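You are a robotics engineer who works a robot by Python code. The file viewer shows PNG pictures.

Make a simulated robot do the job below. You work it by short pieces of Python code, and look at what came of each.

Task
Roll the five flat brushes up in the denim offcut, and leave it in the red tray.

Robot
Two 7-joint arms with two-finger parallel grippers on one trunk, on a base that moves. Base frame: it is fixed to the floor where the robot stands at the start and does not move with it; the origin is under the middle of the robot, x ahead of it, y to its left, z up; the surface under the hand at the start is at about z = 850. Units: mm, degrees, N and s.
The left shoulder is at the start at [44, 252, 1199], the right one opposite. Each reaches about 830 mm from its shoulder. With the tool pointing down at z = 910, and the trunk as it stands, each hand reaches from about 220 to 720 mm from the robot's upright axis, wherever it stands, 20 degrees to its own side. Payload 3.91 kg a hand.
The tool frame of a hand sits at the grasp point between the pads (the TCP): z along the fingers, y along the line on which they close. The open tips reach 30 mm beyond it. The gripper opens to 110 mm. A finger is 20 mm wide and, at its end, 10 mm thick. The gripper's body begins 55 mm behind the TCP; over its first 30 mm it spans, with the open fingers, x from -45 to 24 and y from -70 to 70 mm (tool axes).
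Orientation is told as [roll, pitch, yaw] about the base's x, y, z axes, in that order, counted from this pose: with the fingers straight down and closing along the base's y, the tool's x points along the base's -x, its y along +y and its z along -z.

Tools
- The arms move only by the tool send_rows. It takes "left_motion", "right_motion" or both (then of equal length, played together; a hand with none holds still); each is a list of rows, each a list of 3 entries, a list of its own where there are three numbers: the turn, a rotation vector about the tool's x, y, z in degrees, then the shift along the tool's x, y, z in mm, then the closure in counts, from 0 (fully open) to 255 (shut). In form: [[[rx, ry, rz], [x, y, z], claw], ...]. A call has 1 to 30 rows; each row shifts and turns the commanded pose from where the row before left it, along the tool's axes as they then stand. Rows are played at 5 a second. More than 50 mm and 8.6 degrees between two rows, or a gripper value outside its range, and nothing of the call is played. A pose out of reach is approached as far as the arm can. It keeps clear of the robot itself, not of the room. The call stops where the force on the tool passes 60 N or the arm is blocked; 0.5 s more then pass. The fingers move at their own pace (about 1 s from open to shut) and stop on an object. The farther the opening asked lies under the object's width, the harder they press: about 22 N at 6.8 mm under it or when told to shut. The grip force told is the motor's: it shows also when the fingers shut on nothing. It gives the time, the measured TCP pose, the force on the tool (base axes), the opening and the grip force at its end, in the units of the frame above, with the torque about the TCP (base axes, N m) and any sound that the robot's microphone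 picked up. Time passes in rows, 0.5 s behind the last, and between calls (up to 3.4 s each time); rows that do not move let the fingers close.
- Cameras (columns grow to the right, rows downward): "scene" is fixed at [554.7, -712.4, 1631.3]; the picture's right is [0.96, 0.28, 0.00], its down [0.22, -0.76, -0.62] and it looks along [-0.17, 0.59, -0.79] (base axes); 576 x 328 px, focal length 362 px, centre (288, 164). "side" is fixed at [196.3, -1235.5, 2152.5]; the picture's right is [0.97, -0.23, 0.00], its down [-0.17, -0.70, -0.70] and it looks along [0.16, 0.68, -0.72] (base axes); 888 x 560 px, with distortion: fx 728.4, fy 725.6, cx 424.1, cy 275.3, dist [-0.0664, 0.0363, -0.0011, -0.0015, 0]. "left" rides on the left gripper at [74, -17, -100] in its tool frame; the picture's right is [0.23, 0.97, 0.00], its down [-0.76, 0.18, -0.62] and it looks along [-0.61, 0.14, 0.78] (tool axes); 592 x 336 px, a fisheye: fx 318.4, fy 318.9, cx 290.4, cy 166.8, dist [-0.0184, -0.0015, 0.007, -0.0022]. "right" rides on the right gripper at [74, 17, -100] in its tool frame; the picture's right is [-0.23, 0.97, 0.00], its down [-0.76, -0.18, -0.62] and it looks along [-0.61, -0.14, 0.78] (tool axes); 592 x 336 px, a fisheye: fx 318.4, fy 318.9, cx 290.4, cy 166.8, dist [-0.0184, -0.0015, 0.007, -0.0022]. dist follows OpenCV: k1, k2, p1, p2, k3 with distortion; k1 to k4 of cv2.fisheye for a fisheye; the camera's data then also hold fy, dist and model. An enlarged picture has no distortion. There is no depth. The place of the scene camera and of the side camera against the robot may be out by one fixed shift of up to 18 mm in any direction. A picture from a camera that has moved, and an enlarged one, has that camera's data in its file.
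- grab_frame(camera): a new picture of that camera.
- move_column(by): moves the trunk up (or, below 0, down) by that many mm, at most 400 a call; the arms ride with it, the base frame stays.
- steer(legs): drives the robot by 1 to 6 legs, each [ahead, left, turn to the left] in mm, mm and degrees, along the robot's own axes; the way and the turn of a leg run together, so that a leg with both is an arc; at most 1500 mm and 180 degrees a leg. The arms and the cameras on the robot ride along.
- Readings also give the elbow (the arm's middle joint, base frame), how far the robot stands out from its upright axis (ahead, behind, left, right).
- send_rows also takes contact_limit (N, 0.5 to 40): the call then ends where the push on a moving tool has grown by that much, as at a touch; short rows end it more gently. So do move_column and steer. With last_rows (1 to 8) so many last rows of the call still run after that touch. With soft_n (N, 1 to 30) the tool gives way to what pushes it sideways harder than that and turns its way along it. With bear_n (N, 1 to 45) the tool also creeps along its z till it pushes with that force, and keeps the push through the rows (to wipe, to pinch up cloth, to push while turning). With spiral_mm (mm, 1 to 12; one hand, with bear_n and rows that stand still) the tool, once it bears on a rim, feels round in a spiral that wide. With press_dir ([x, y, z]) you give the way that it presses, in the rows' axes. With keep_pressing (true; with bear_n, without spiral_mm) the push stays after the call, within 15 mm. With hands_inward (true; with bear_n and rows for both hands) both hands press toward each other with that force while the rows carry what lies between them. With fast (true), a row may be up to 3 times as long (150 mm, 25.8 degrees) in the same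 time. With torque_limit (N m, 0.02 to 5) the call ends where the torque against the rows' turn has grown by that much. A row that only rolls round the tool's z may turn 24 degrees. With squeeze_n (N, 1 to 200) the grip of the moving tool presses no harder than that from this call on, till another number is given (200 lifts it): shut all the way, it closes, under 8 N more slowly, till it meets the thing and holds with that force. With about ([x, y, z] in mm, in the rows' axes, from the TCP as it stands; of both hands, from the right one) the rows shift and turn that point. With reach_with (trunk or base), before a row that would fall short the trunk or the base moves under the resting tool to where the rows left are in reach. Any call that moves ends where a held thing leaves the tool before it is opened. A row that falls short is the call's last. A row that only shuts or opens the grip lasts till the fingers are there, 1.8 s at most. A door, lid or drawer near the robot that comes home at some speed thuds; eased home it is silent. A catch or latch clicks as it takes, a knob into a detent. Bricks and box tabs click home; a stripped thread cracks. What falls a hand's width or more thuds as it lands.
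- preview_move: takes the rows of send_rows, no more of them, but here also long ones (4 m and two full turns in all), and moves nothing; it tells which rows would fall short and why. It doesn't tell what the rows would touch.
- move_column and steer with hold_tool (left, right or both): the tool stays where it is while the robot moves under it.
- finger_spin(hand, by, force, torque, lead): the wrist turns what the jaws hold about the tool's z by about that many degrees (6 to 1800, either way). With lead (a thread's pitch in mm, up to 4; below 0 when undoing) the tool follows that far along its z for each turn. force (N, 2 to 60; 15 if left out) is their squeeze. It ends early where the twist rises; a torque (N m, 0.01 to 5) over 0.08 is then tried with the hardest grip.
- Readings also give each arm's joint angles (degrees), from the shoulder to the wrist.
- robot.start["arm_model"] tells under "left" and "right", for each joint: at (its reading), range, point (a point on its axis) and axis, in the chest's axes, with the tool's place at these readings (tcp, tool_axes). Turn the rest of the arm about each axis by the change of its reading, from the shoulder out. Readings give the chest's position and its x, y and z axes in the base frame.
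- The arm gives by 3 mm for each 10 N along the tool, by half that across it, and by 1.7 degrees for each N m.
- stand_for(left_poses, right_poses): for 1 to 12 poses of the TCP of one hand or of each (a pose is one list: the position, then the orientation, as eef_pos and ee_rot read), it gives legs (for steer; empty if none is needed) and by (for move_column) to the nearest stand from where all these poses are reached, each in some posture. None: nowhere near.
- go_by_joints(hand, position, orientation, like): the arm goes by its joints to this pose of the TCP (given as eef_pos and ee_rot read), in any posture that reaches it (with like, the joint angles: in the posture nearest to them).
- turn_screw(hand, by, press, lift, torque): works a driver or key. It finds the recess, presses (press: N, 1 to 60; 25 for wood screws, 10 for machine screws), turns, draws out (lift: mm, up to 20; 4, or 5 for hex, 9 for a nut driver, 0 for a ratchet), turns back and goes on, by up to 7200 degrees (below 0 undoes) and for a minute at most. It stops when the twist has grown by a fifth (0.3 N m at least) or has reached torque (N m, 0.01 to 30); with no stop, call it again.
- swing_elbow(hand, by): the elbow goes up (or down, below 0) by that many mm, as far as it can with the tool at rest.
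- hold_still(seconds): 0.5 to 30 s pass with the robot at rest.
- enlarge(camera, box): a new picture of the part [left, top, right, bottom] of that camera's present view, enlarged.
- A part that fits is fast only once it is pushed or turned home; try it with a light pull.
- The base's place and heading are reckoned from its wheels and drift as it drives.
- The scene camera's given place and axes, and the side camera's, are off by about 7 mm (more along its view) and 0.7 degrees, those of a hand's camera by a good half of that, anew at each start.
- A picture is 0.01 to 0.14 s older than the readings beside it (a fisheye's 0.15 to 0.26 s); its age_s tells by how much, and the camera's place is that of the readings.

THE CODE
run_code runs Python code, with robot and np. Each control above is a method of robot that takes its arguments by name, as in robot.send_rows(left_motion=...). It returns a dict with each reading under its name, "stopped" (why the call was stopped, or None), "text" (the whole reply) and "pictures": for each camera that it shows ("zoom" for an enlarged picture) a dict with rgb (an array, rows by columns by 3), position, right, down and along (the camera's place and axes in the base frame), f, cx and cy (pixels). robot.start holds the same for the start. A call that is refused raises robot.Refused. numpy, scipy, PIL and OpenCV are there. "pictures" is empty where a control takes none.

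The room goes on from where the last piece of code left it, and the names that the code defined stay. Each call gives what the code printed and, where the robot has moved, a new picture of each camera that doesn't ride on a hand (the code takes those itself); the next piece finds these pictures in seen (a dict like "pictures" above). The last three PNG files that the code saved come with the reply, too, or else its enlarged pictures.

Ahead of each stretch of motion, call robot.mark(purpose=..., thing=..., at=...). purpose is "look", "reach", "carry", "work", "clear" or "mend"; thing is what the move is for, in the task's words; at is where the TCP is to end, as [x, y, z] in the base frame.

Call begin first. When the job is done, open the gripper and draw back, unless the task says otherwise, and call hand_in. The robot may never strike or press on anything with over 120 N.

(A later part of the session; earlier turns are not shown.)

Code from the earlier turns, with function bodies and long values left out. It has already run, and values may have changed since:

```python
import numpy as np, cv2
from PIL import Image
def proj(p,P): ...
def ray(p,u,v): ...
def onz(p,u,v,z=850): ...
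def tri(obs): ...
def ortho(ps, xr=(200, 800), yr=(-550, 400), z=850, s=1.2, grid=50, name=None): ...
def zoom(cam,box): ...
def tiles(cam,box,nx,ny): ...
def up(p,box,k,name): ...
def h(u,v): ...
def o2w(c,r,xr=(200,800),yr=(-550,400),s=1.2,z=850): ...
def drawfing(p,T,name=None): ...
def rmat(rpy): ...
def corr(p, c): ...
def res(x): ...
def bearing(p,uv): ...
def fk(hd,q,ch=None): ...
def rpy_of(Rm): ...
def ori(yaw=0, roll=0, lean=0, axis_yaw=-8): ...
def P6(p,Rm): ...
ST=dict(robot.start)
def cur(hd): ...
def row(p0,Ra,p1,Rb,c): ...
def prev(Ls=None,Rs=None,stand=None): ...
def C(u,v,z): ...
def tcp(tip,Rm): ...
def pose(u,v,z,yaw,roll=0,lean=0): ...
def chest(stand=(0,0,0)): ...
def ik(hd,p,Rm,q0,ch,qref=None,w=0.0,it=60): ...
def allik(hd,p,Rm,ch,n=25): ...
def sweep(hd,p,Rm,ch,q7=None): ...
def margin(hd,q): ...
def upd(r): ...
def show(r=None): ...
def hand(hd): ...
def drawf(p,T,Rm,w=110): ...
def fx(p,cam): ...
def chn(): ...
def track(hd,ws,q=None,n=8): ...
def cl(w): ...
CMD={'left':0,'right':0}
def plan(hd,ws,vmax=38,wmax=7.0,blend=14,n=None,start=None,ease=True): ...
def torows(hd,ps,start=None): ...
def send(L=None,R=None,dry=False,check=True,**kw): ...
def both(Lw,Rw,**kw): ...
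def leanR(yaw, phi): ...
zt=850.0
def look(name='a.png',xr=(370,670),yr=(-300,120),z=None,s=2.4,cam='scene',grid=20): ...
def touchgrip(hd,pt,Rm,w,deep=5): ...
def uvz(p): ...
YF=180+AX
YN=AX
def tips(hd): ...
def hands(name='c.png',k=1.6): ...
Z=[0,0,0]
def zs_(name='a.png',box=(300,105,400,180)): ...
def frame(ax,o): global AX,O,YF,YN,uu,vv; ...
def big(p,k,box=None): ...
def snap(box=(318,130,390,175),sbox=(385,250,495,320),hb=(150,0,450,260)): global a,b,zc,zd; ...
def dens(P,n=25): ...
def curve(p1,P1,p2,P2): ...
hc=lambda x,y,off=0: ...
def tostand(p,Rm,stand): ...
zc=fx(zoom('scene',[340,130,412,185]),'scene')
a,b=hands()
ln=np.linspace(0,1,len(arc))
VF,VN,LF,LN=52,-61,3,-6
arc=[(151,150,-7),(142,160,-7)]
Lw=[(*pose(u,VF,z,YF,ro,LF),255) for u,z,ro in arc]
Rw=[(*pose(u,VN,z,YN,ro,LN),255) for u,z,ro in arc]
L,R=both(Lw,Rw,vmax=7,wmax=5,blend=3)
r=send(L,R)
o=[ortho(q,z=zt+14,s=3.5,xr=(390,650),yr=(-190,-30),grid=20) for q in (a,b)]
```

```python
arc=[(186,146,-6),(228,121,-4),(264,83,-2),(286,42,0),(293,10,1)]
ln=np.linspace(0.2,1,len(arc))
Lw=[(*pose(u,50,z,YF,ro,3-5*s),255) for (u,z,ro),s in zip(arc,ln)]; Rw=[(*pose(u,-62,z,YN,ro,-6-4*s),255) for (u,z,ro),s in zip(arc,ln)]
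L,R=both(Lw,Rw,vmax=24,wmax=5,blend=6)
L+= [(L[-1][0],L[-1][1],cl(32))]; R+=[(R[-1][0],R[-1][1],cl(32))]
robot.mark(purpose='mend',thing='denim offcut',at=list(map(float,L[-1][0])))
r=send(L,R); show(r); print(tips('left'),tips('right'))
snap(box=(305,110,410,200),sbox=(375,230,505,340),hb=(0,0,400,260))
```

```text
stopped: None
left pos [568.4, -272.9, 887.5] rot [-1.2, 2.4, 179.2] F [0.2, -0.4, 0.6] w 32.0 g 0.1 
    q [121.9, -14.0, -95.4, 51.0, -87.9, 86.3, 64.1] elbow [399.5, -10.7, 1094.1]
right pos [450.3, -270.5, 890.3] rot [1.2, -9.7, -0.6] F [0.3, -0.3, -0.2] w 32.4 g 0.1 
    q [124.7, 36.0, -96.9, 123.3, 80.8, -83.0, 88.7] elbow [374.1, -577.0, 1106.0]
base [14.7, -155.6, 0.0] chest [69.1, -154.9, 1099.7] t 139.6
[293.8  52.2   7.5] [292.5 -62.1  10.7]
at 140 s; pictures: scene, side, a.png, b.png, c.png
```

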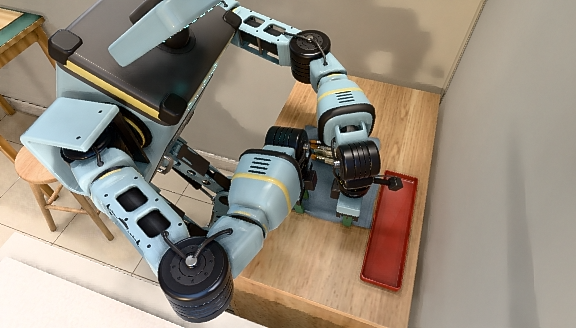

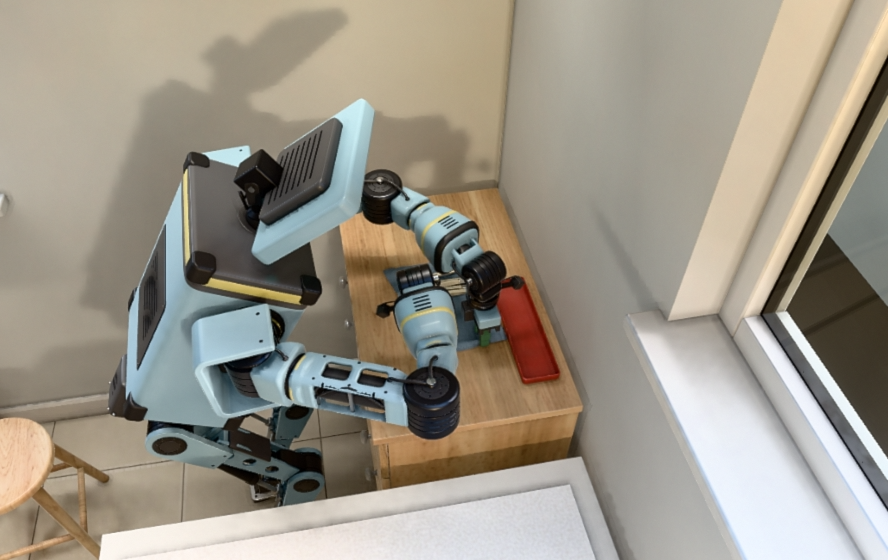

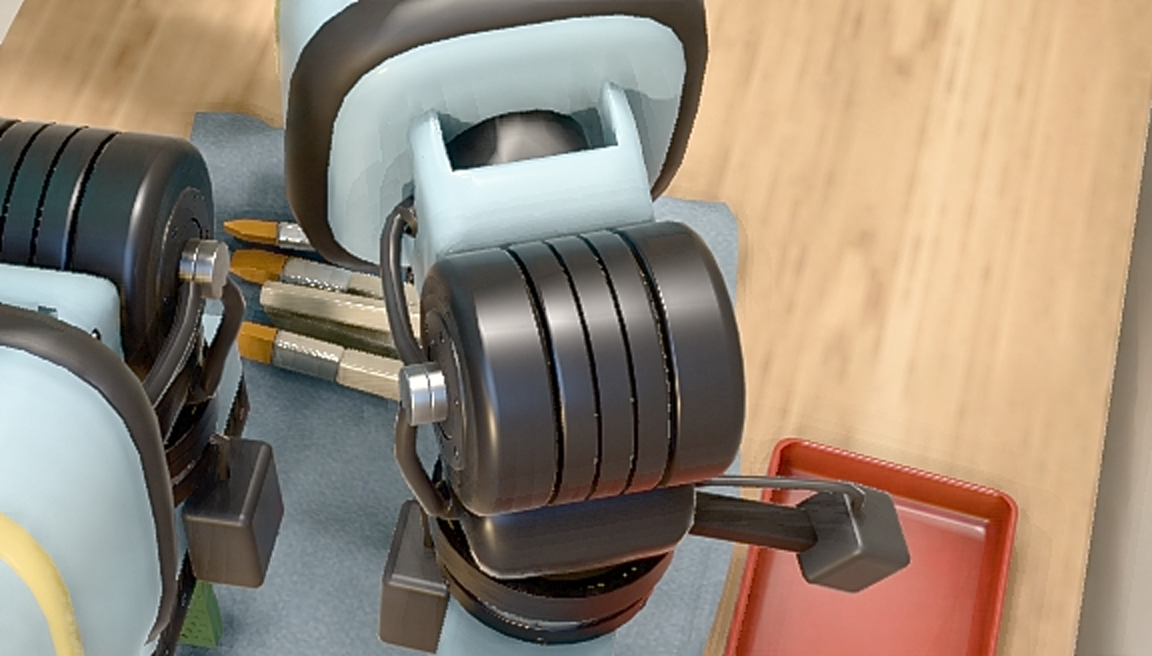

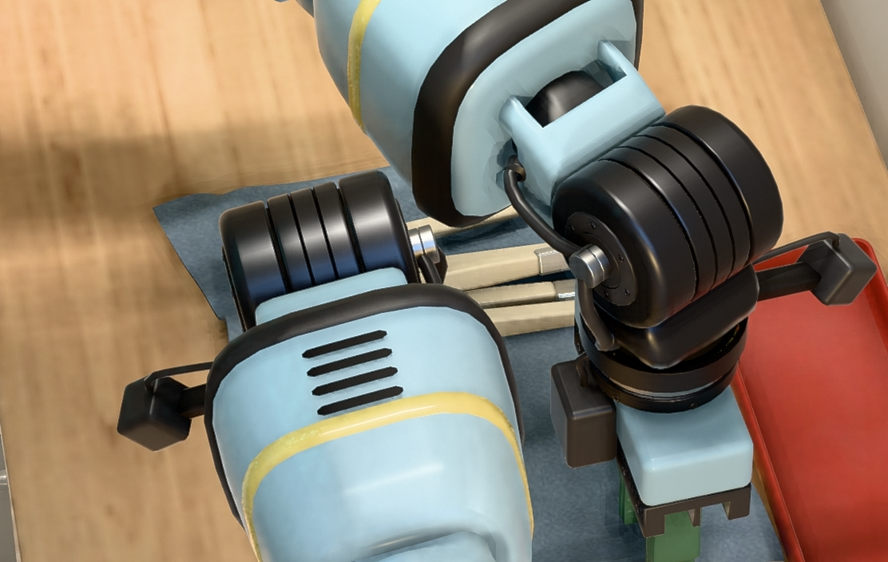

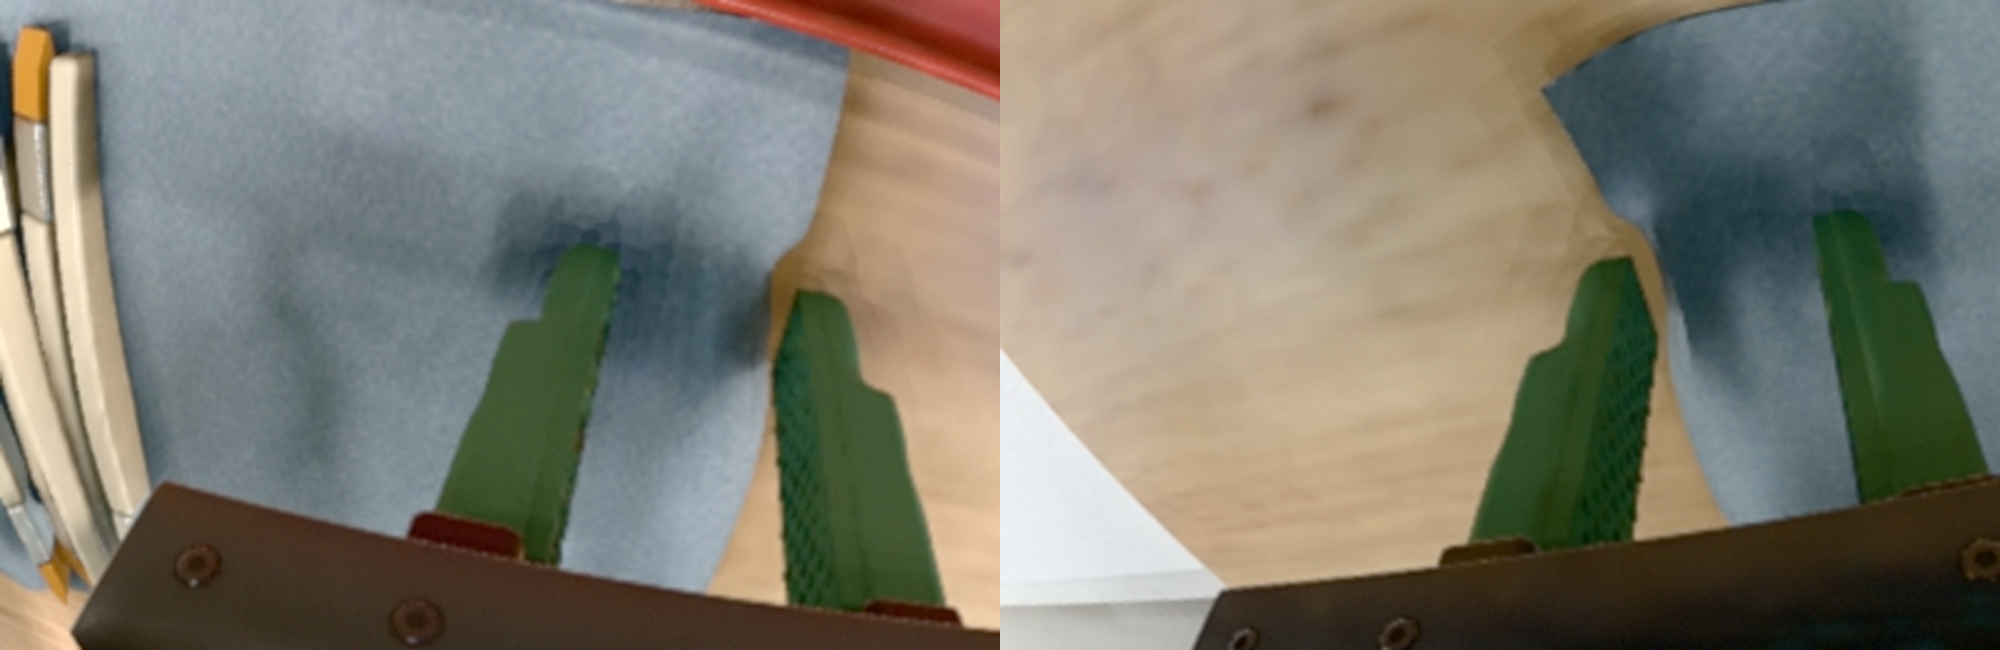

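```python
Lw=[(*pose(292,51,40,YF,1,-2),cl(34)),(*pose(240,53,70,YF,0,0),cl(36)),(*pose(75,57,75,YF,-1,4),cl(36))]
Rw=[(*pose(291,-62,42,YN,1,-10),cl(34)),(*pose(240,-62,70,YN,0,-8),cl(36)),(*pose(75,-60,75,YN,-1,-4),cl(36))]
L,R=both(Lw,Rw,vmax=36,blend=10)
robot.mark(purpose='mend',thing='denim offcut',at=list(map(float,pose(20,57,0,YF,0,4)[0])))
r=send(L,R); show(r); print(tips('left'),tips('right'))
snap(box=(300,105,405,190),sbox=(375,230,505,340),hb=(50,0,550,260))
o=[ortho(q,z=zt+5,s=3.2,xr=(390,650),yr=(-190,50),grid=20) for q in (a,b)]
Image.fromarray((255*(np.hstack(o)/255.)**0.7).astype(np.uint8)).save('b.png')
look('a.png',xr=(380,660),yr=(-320,40),s=2.8,z=zt+2);
```

```text
stopped: None
left pos [577.7, -52.4, 957.1] rot [0.9, -4.2, 179.5] F [0.0, -0.2, -0.3] w 36.0 g 0.1 
    q [126.9, 22.1, -90.7, 80.0, -80.2, 94.2, 57.7] elbow [402.9, 197.3, 1125.5]
right pos [461.0, -51.2, 956.2] rot [-1.1, -3.7, -0.3] F [-0.6, -0.3, -0.3] w 35.4 g 0.0 
    q [129.1, -4.0, -90.3, 85.0, 95.1, -91.0, 89.4] elbow [412.5, -354.1, 1140.5]
base [14.7, -155.6, 0.0] chest [69.0, -156.3, 1101.9] t 143.1
[74.4 56.2 77.2] [ 74.3 -56.4  76.3]
at 143 s; pictures: scene, side, b.png, a.png
```

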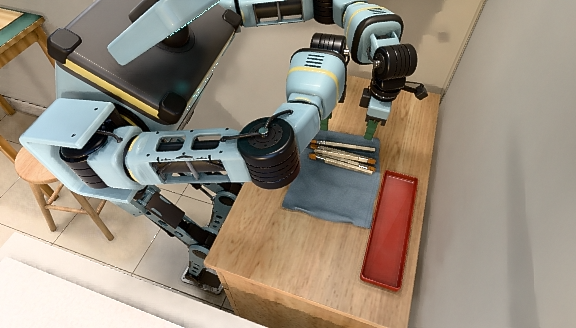

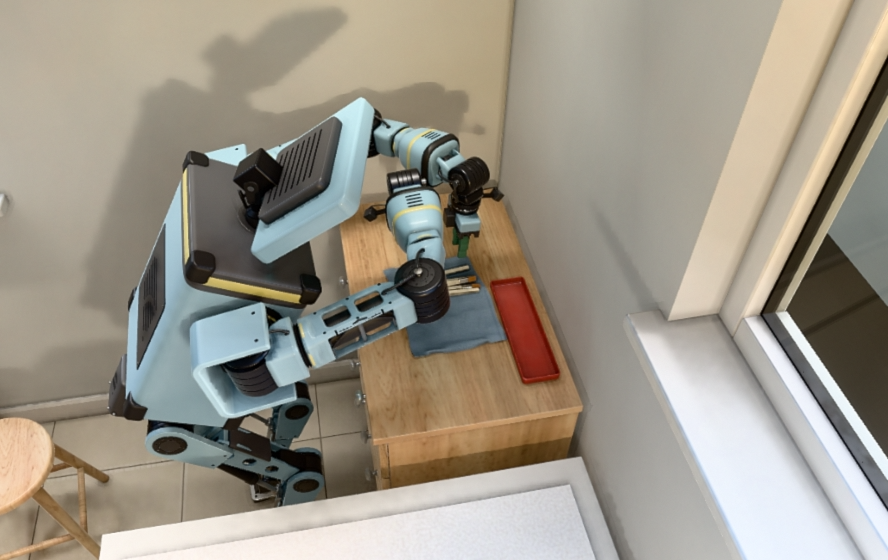

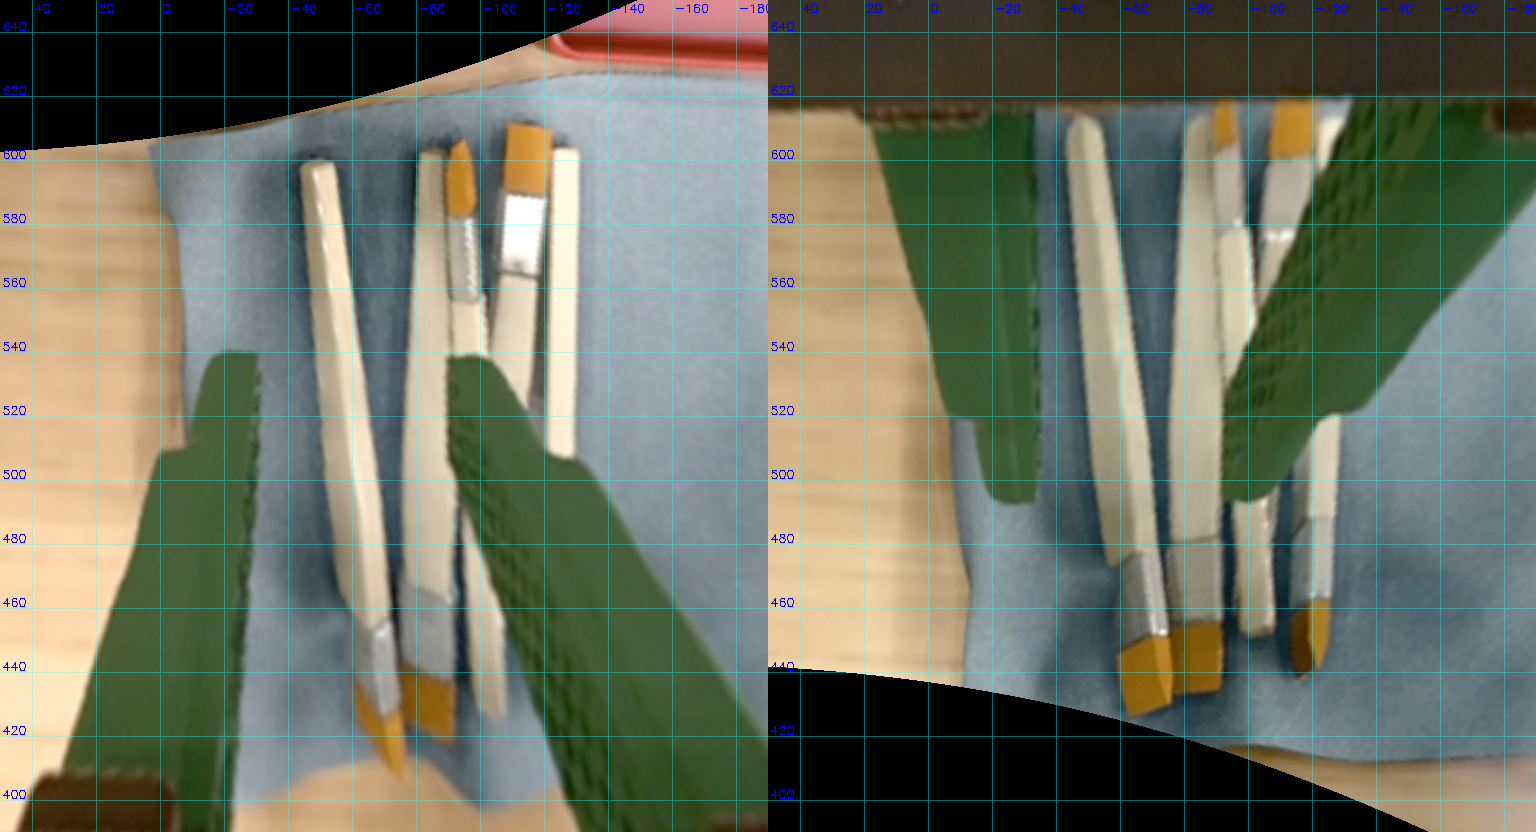

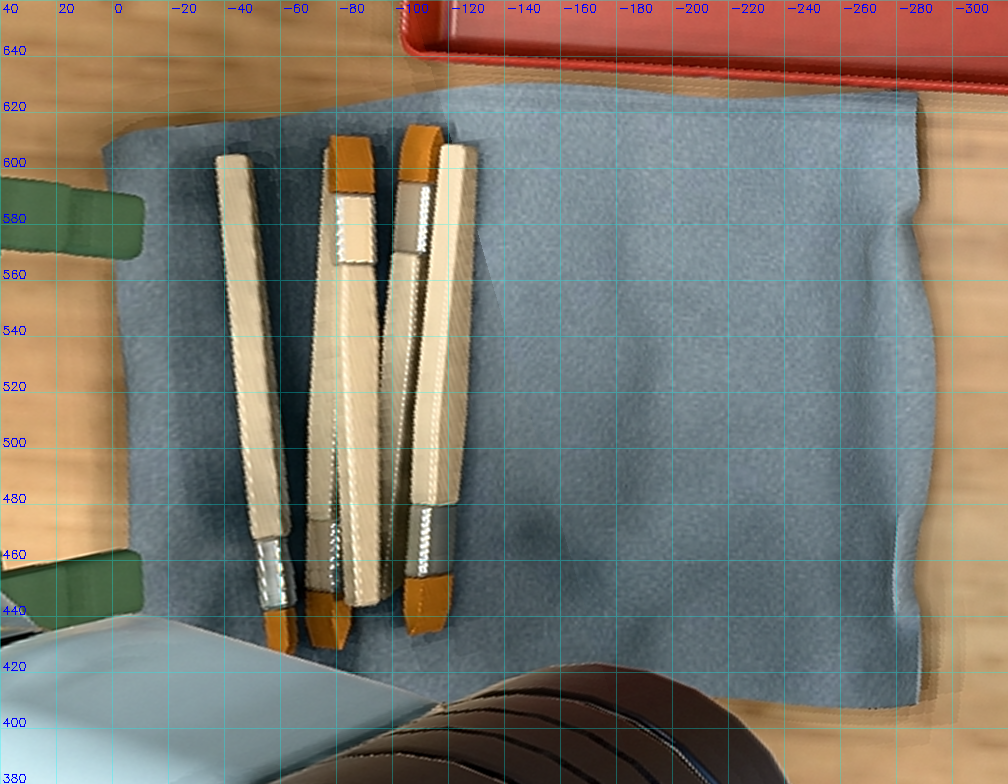

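```python
zc=fx(zoom('scene',[300,128,350,162]),'scene'); Image.fromarray(big(zc,2)).save('a.png')
zb=robot.enlarge(camera='right',box=[190,0,400,130])['pictures']['zoom']; Image.fromarray(big(zb,2)).save('b.png')
za=robot.enlarge(camera='left',box=[200,100,400,260])['pictures']['zoom']; Image.fromarray(big(za,2)).save('c.png')
```

```text
at 143 s; pictures: a.png, b.png, c.png
```

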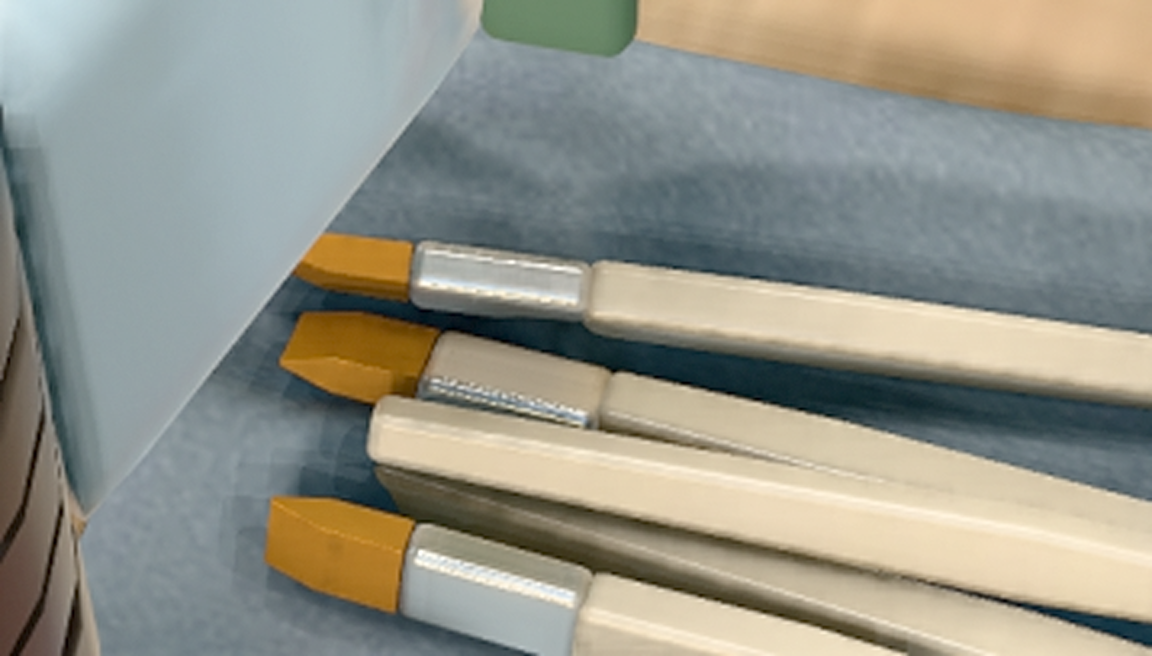

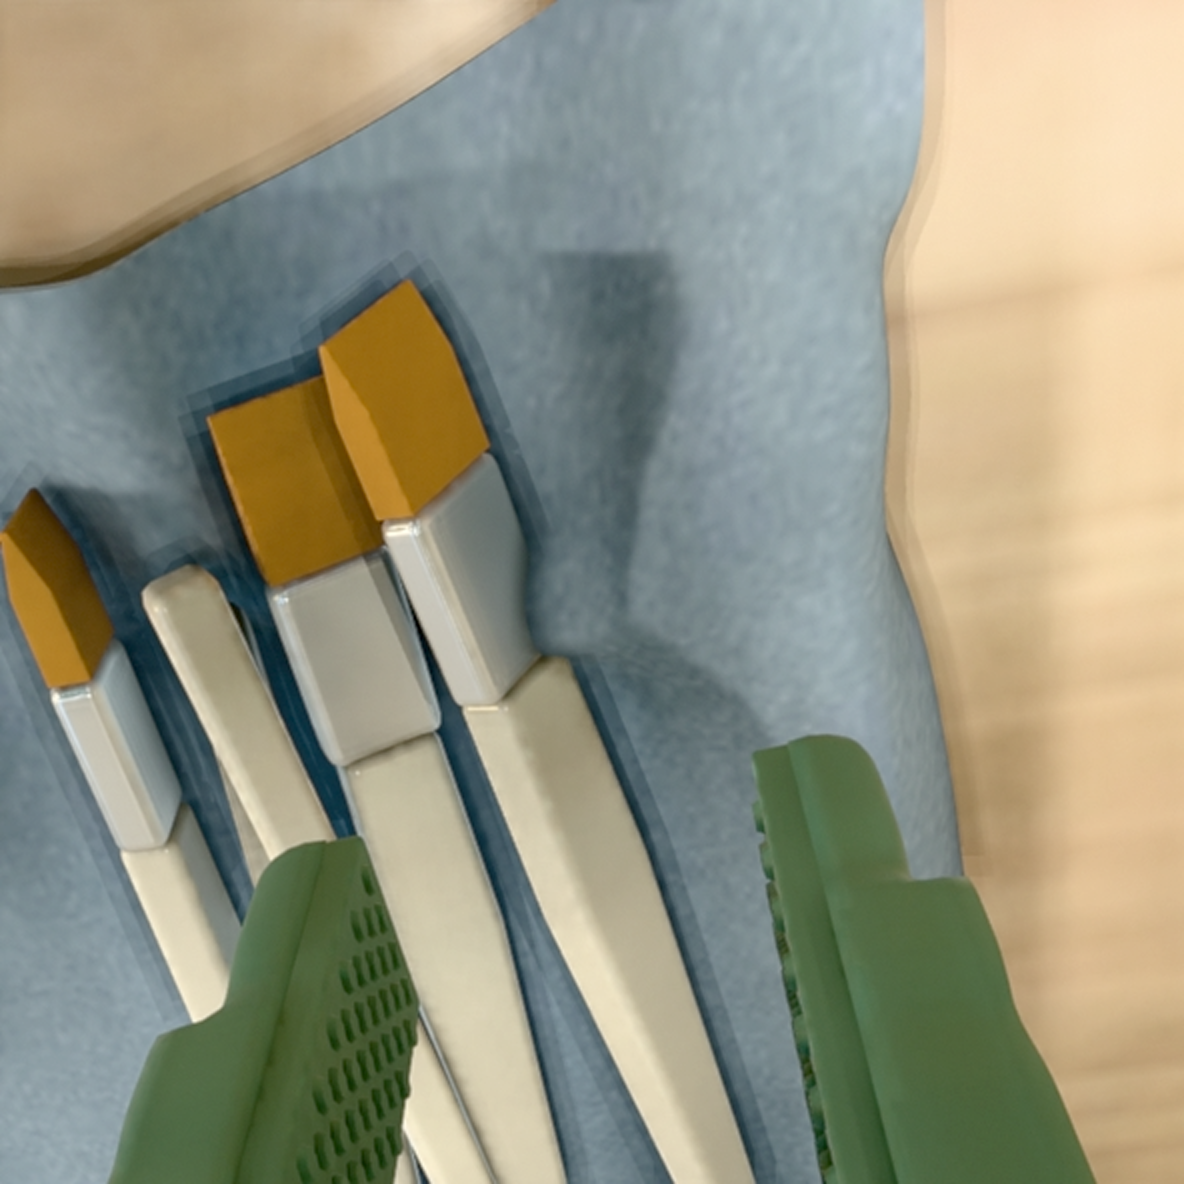

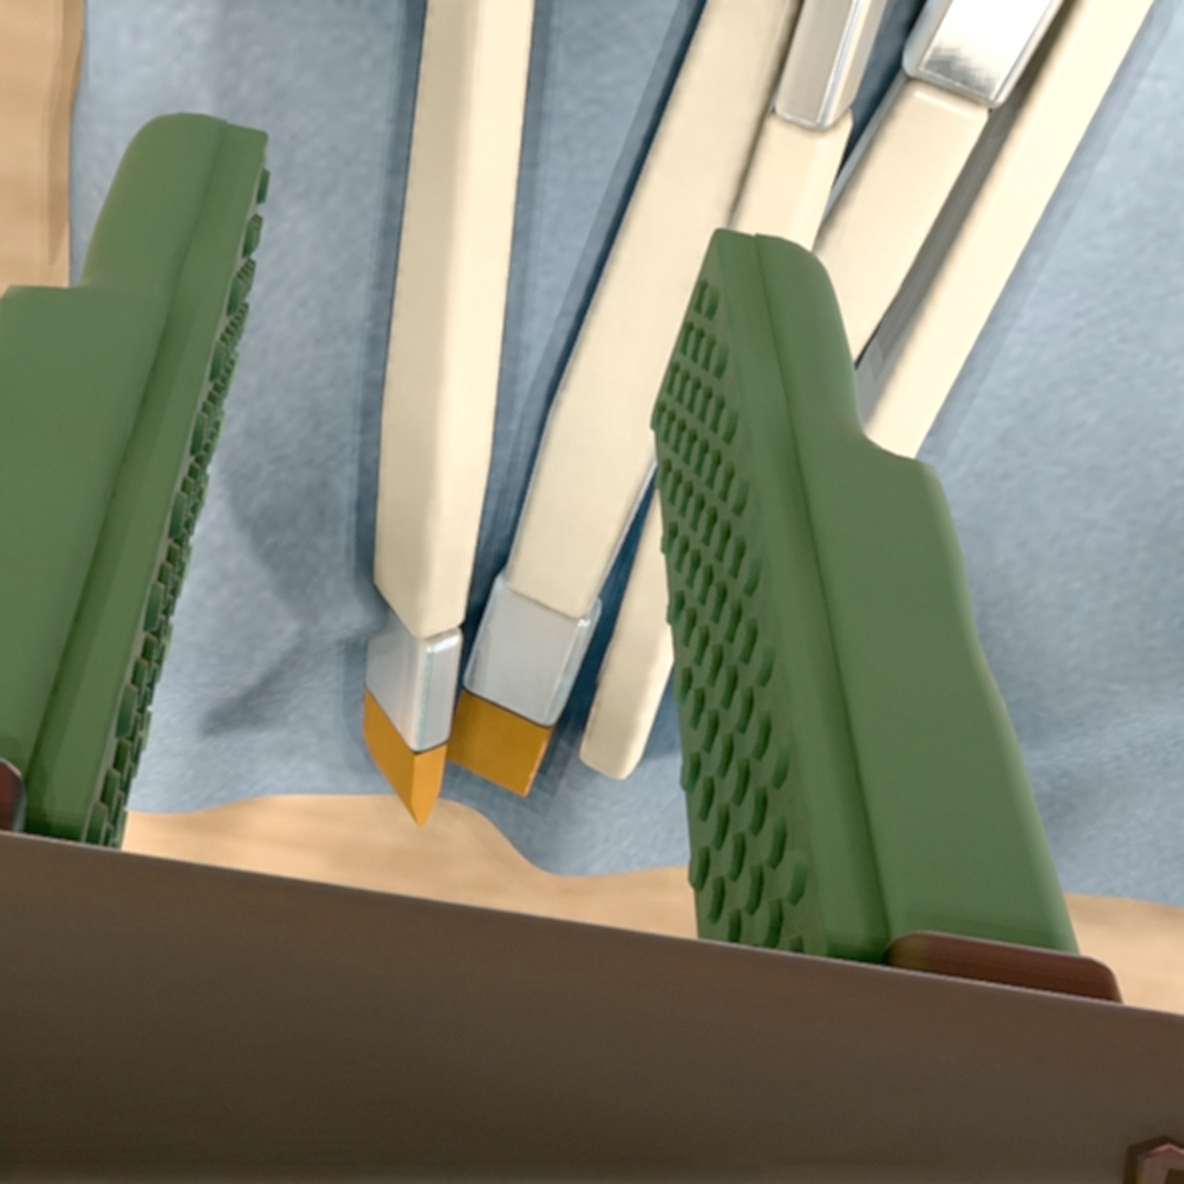

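```python
VF,VN,LF,LN=47,-67,4,-5
Lw=[(*pose(38,VF,45,YF,-2,LF),cl(34)),(*pose(33,VF,25,YF,-2,LF),cl(34)),(*pose(33,VF,11,YF,-2,LF),cl(34))]
Rw=[(*pose(43,VN,45,YN,-2,LN),cl(34)),(*pose(39,VN,25,YN,-2,LN),cl(34)),(*pose(39,VN,11,YN,-2,LN),cl(34))]
L,R=both(Lw,Rw,vmax=22,blend=6)
r=send(L,R); show(r); print(tips('left'),tips('right'),ST['stands out'])
def hz(name='c.png',bl=(170,10,430,250),br=(170,10,430,250),k=1.4):
    global a,b
    a=fx(robot.enlarge(camera='left',box=list(bl))['pictures']['zoom'],'left'); b=fx(robot.enlarge(camera='right',box=list(br))['pictures']['zoom'],'right')
    ia,ib=big(a,k),big(b,k); hh=min(len(ia),len(ib))
    Image.fromarray(np.hstack([ia[:hh],ib[:hh]])).save(name)
hz()
o=[ortho(q,z=zt+5,s=3,xr=(390,650),yr=(-100,50),grid=20) for q in (a,b)]
Image.fromarray(np.hstack(o)).save('b.png')
```

```text
stopped: None
left pos [567.8, -10.9, 891.7] rot [2.1, -3.8, 179.4] F [0.6, 0.2, -0.2] w 34.1 g 0.0 
    q [120.4, 30.1, -92.9, 86.9, -85.2, 87.4, 56.0] elbow [388.9, 240.4, 1095.9]
right pos [445.5, -15.7, 888.2] rot [-2.1, -5.1, -0.3] F [-0.7, -0.8, -0.3] w 34.1 g 0.2 
    q [123.0, -10.8, -96.3, 80.9, 88.9, -85.9, 92.2] elbow [408.0, -313.2, 1108.5]
base [14.8, -155.6, 0.0] chest [68.8, -155.3, 1105.5] t 144.7
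[33.6 46.1 11.8] [ 39.4 -71.5   8.3] [663.0, 304.0, 461.0, 316.0]
at 145 s; pictures: scene, side, c.png, b.png
```

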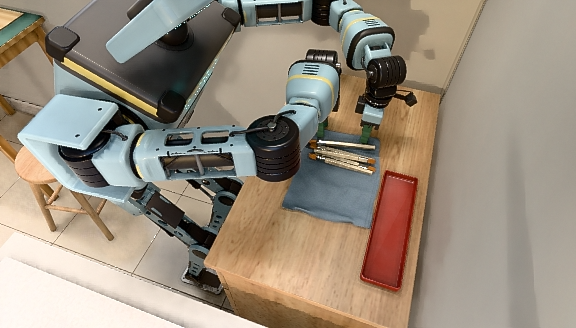

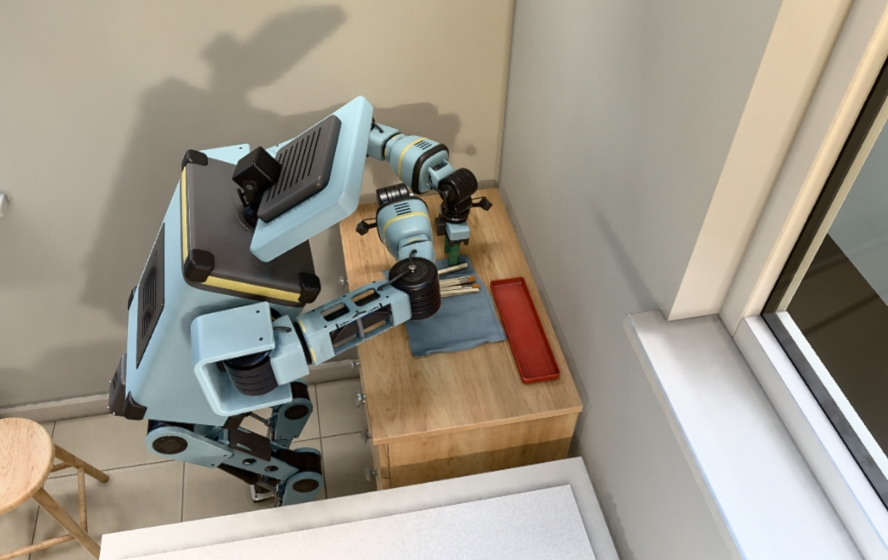

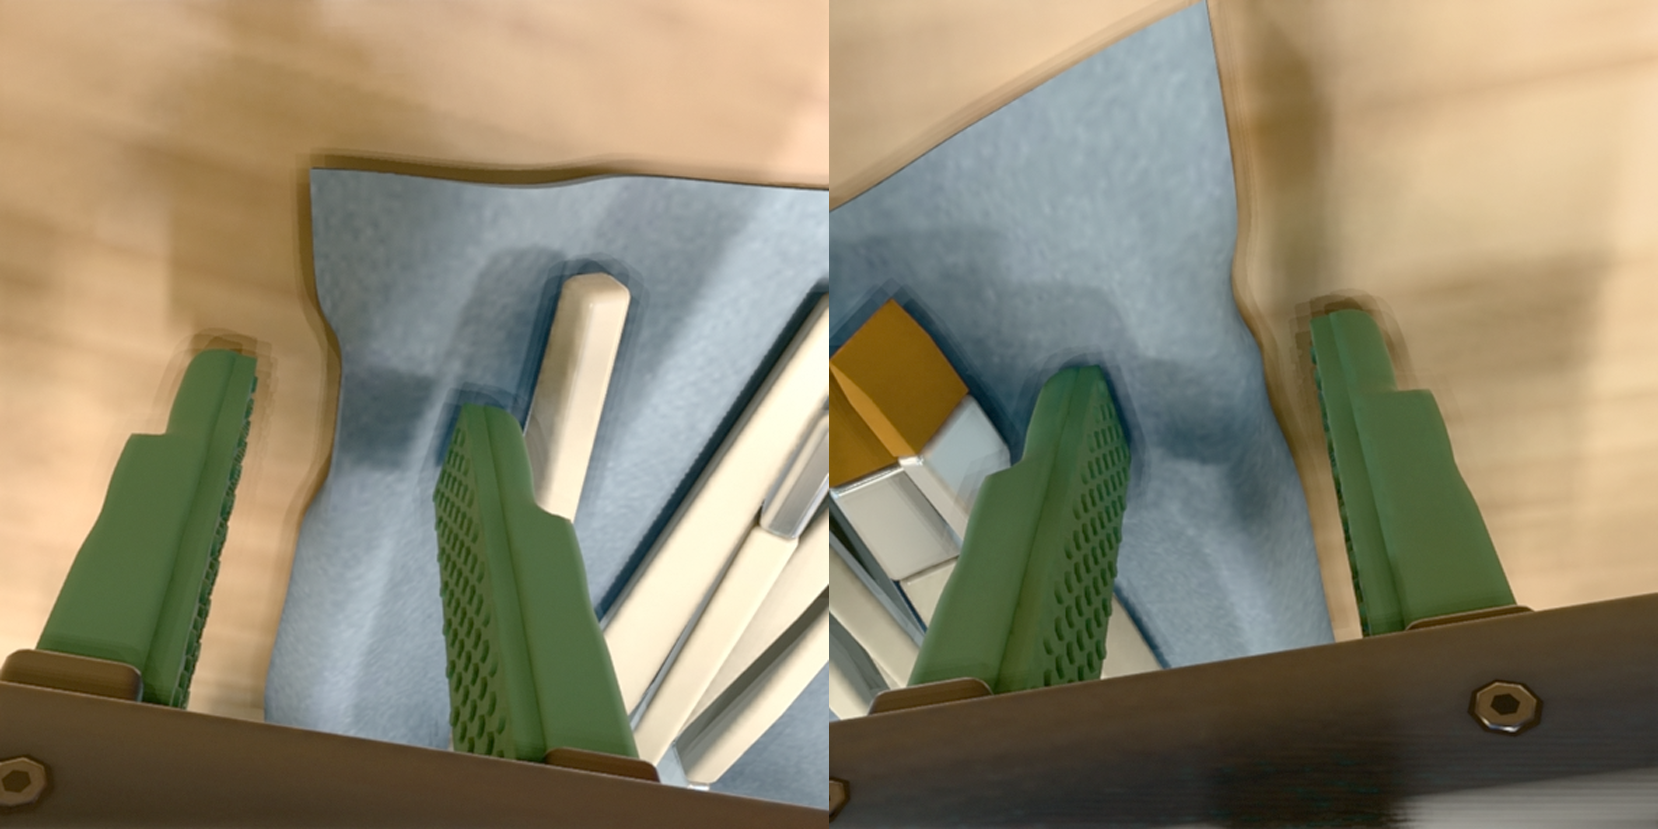

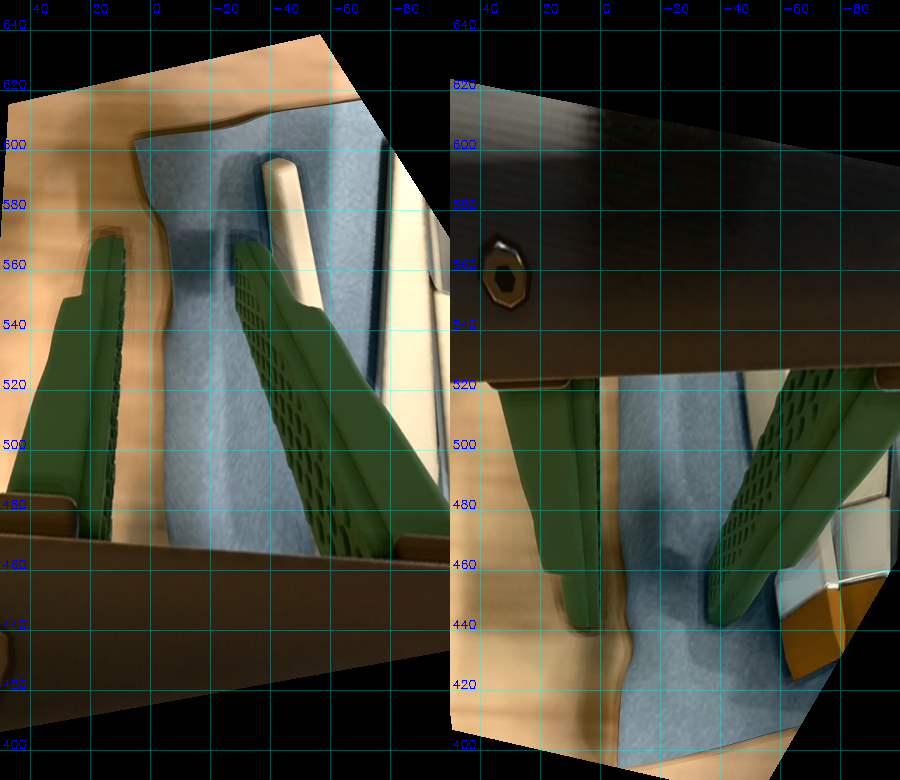

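```python
L,R=both([(*pose(33.5,VF,3,YF,-2,LF),cl(34))],[(*pose(38,VN-2,3,YN,-2,LN),cl(34))],vmax=10)
r=send(L,R); print(tips('left'),tips('right'),ST['left_force'],ST['right_force'])
r=upd(robot.send_rows(left_motion=[[Z,Z,cl(34)]]*4,right_motion=[[Z,Z,cl(34)]]*4,bear_n=4)); print(tips('left'),tips('right'),ST['left_force'],ST['right_force'])
robot.mark(purpose='work',thing='denim offcut',at=list(map(float,cur('left')[0])))
rows=[[Z,Z,cl(w)] for w in (16,0,0)]
r=upd(robot.send_rows(left_motion=rows,right_motion=rows,bear_n=4)); CMD['left']=CMD['right']=255; show(r)
print(tips('left'),tips('right'))
hz()
look('a.png',xr=(380,660),yr=(-320,40),s=2.8,z=zt+2);
```

```text
[32.2 48.2  3. ] [ 39.2 -67.2   2.8] [-0.4, 0.3, -0.4] [-0.5, 0.6, -0.2]
[31.9 50.1  1.1] [ 40.2 -68.6   0.8] [-0.9, -0.3, 3.6] [0.7, -0.4, 4.4]
stopped: None
left pos [570.5, -10.8, 882.0] rot [2.3, -4.3, 179.5] F [-0.1, -1.1, 4.3] w 7.6 g 3.8 
    q [119.4, 29.6, -93.2, 85.9, -85.6, 86.8, 55.4] elbow [389.3, 234.6, 1090.7]
right pos [448.2, -17.0, 880.9] rot [-2.0, -5.2, -0.4] F [0.7, -0.1, 4.6] w 7.7 g 2.6 
    q [122.2, -11.0, -96.6, 80.2, 88.1, -85.6, 91.8] elbow [405.7, -312.5, 1103.2]
base [14.7, -155.6, 0.0] chest [68.3, -156.4, 1106.0] t 154.2
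[33.6 48.5  2.1] [ 40.7 -68.7   1. ]
at 154 s; pictures: scene, side, c.png, a.png
```

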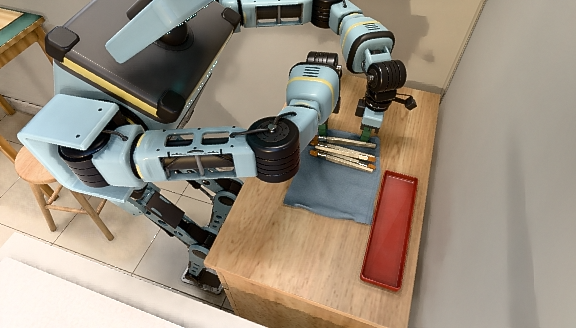

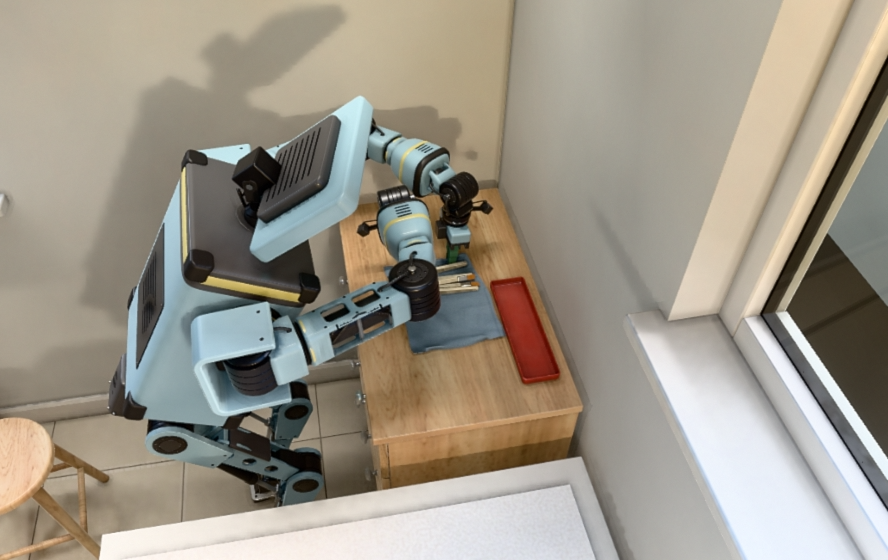

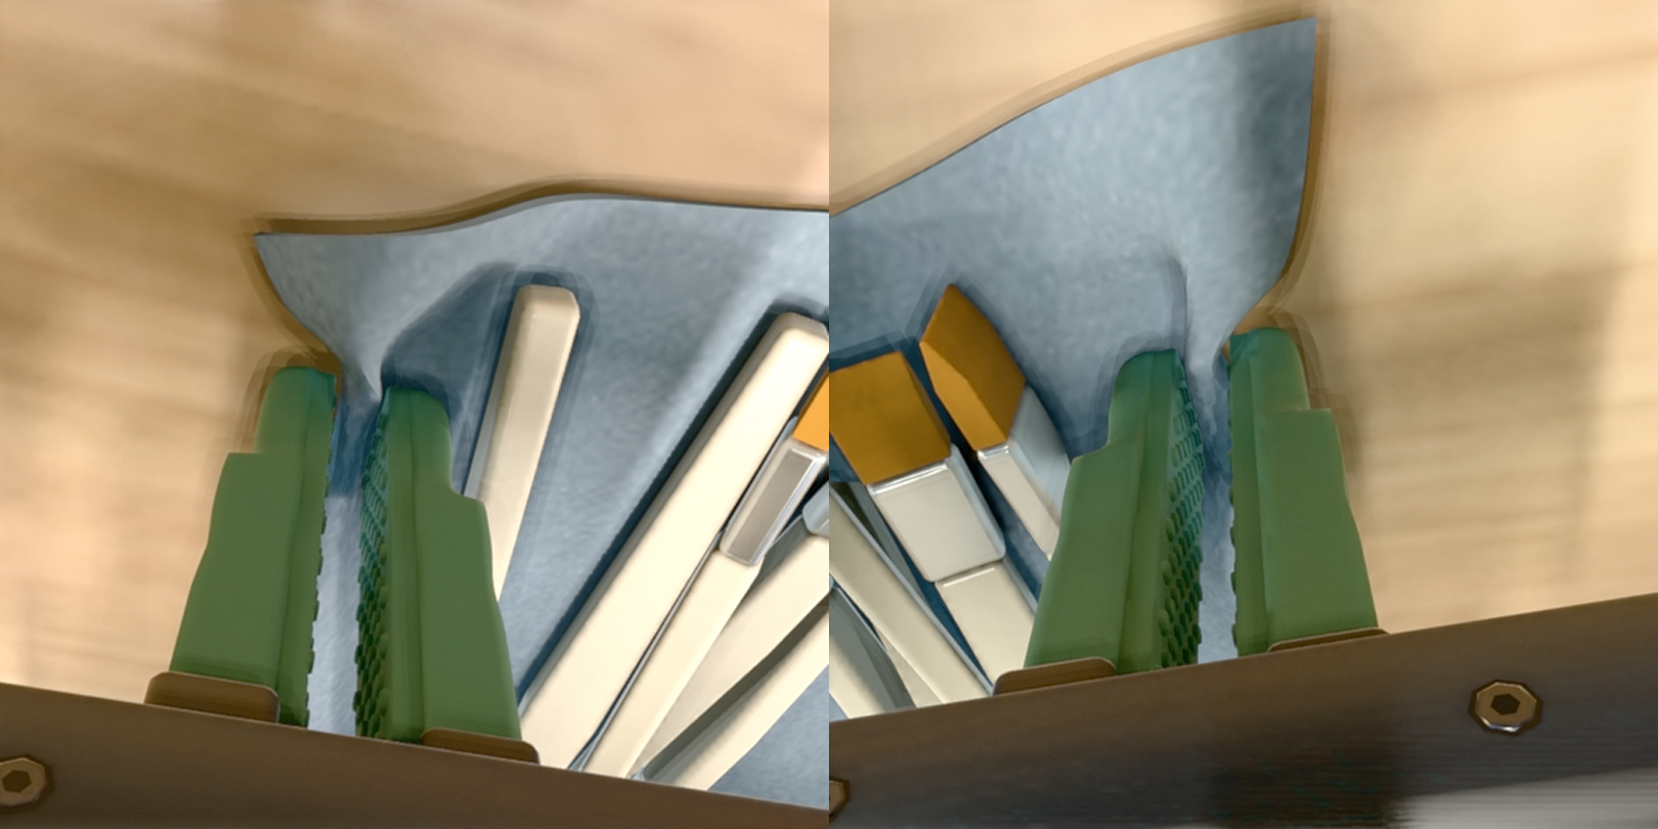

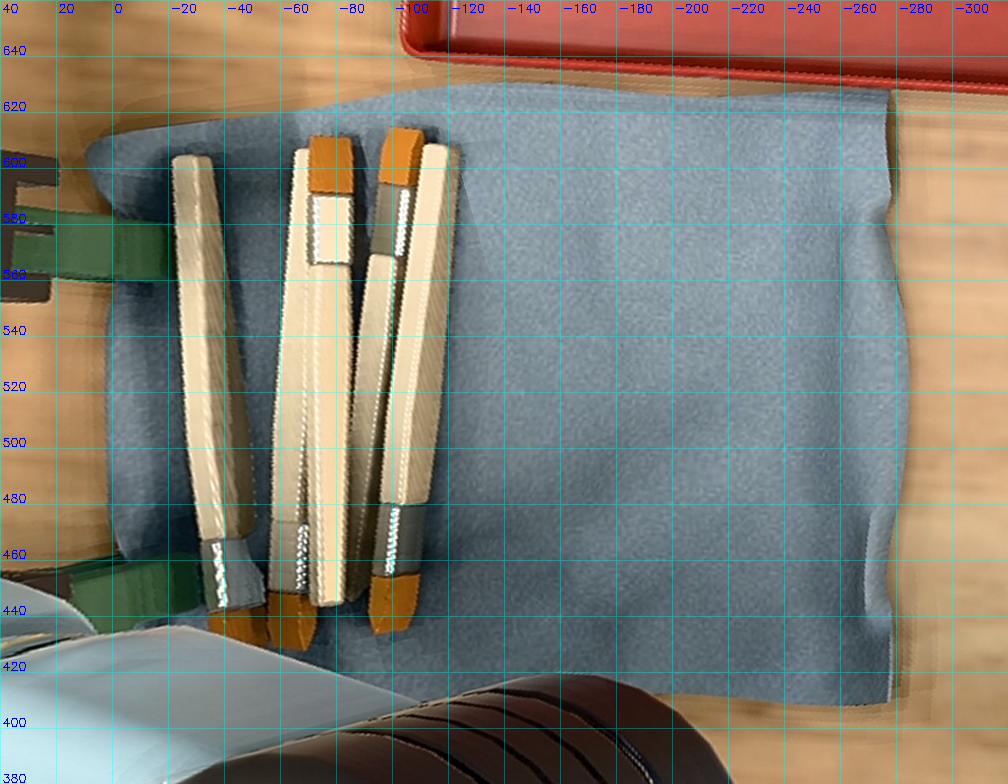

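```python
arc=[(0,14,0),(13,34,3),(35,50,7),(56,60,10)]
Lw=[(*pose(36+u*1.05,48.5,z,YF,ro,LF),255) for u,z,ro in arc]; Rw=[(*pose(42+u*0.9,-68,z,YN,ro,LN),255) for u,z,ro in arc]
L,R=both(Lw,Rw,vmax=10,wmax=5,blend=5)
robot.mark(purpose='work',thing='denim offcut',at=list(map(float,pose(150,48.5,18,YF,20,LF)[0])))
r=send(L,R); show(r); print(tips('left'),tips('right'))
hz(bl=(150,0,450,250),br=(150,0,450,250))
zc=fx(zoom('scene',(300,110,395,180)),'scene'); Image.fromarray(big(zc,2)).save('a.png')
```

```text
stopped: None
left pos [570.7, -78.4, 936.8] rot [-10.2, -3.9, -179.8] F [0.4, 0.1, -0.2] w 7.3 g 3.9 
    q [126.3, 13.9, -94.6, 76.8, -84.7, 99.2, 62.2] elbow [412.7, 146.9, 1127.1]
right pos [450.5, -74.1, 937.3] rot [9.8, -4.5, -1.3] F [0.0, -0.4, 0.0] w 7.6 g 2.3 
    q [123.4, 6.3, -88.6, 99.1, 88.2, -81.6, 94.1] elbow [419.2, -414.0, 1117.5]
base [14.7, -155.6, 0.0] chest [68.7, -156.3, 1105.9] t 156.9
[94.7 49.5 57.3] [ 91.6 -66.3  57.8]
at 158 s; pictures: scene, side, c.png, a.png
```

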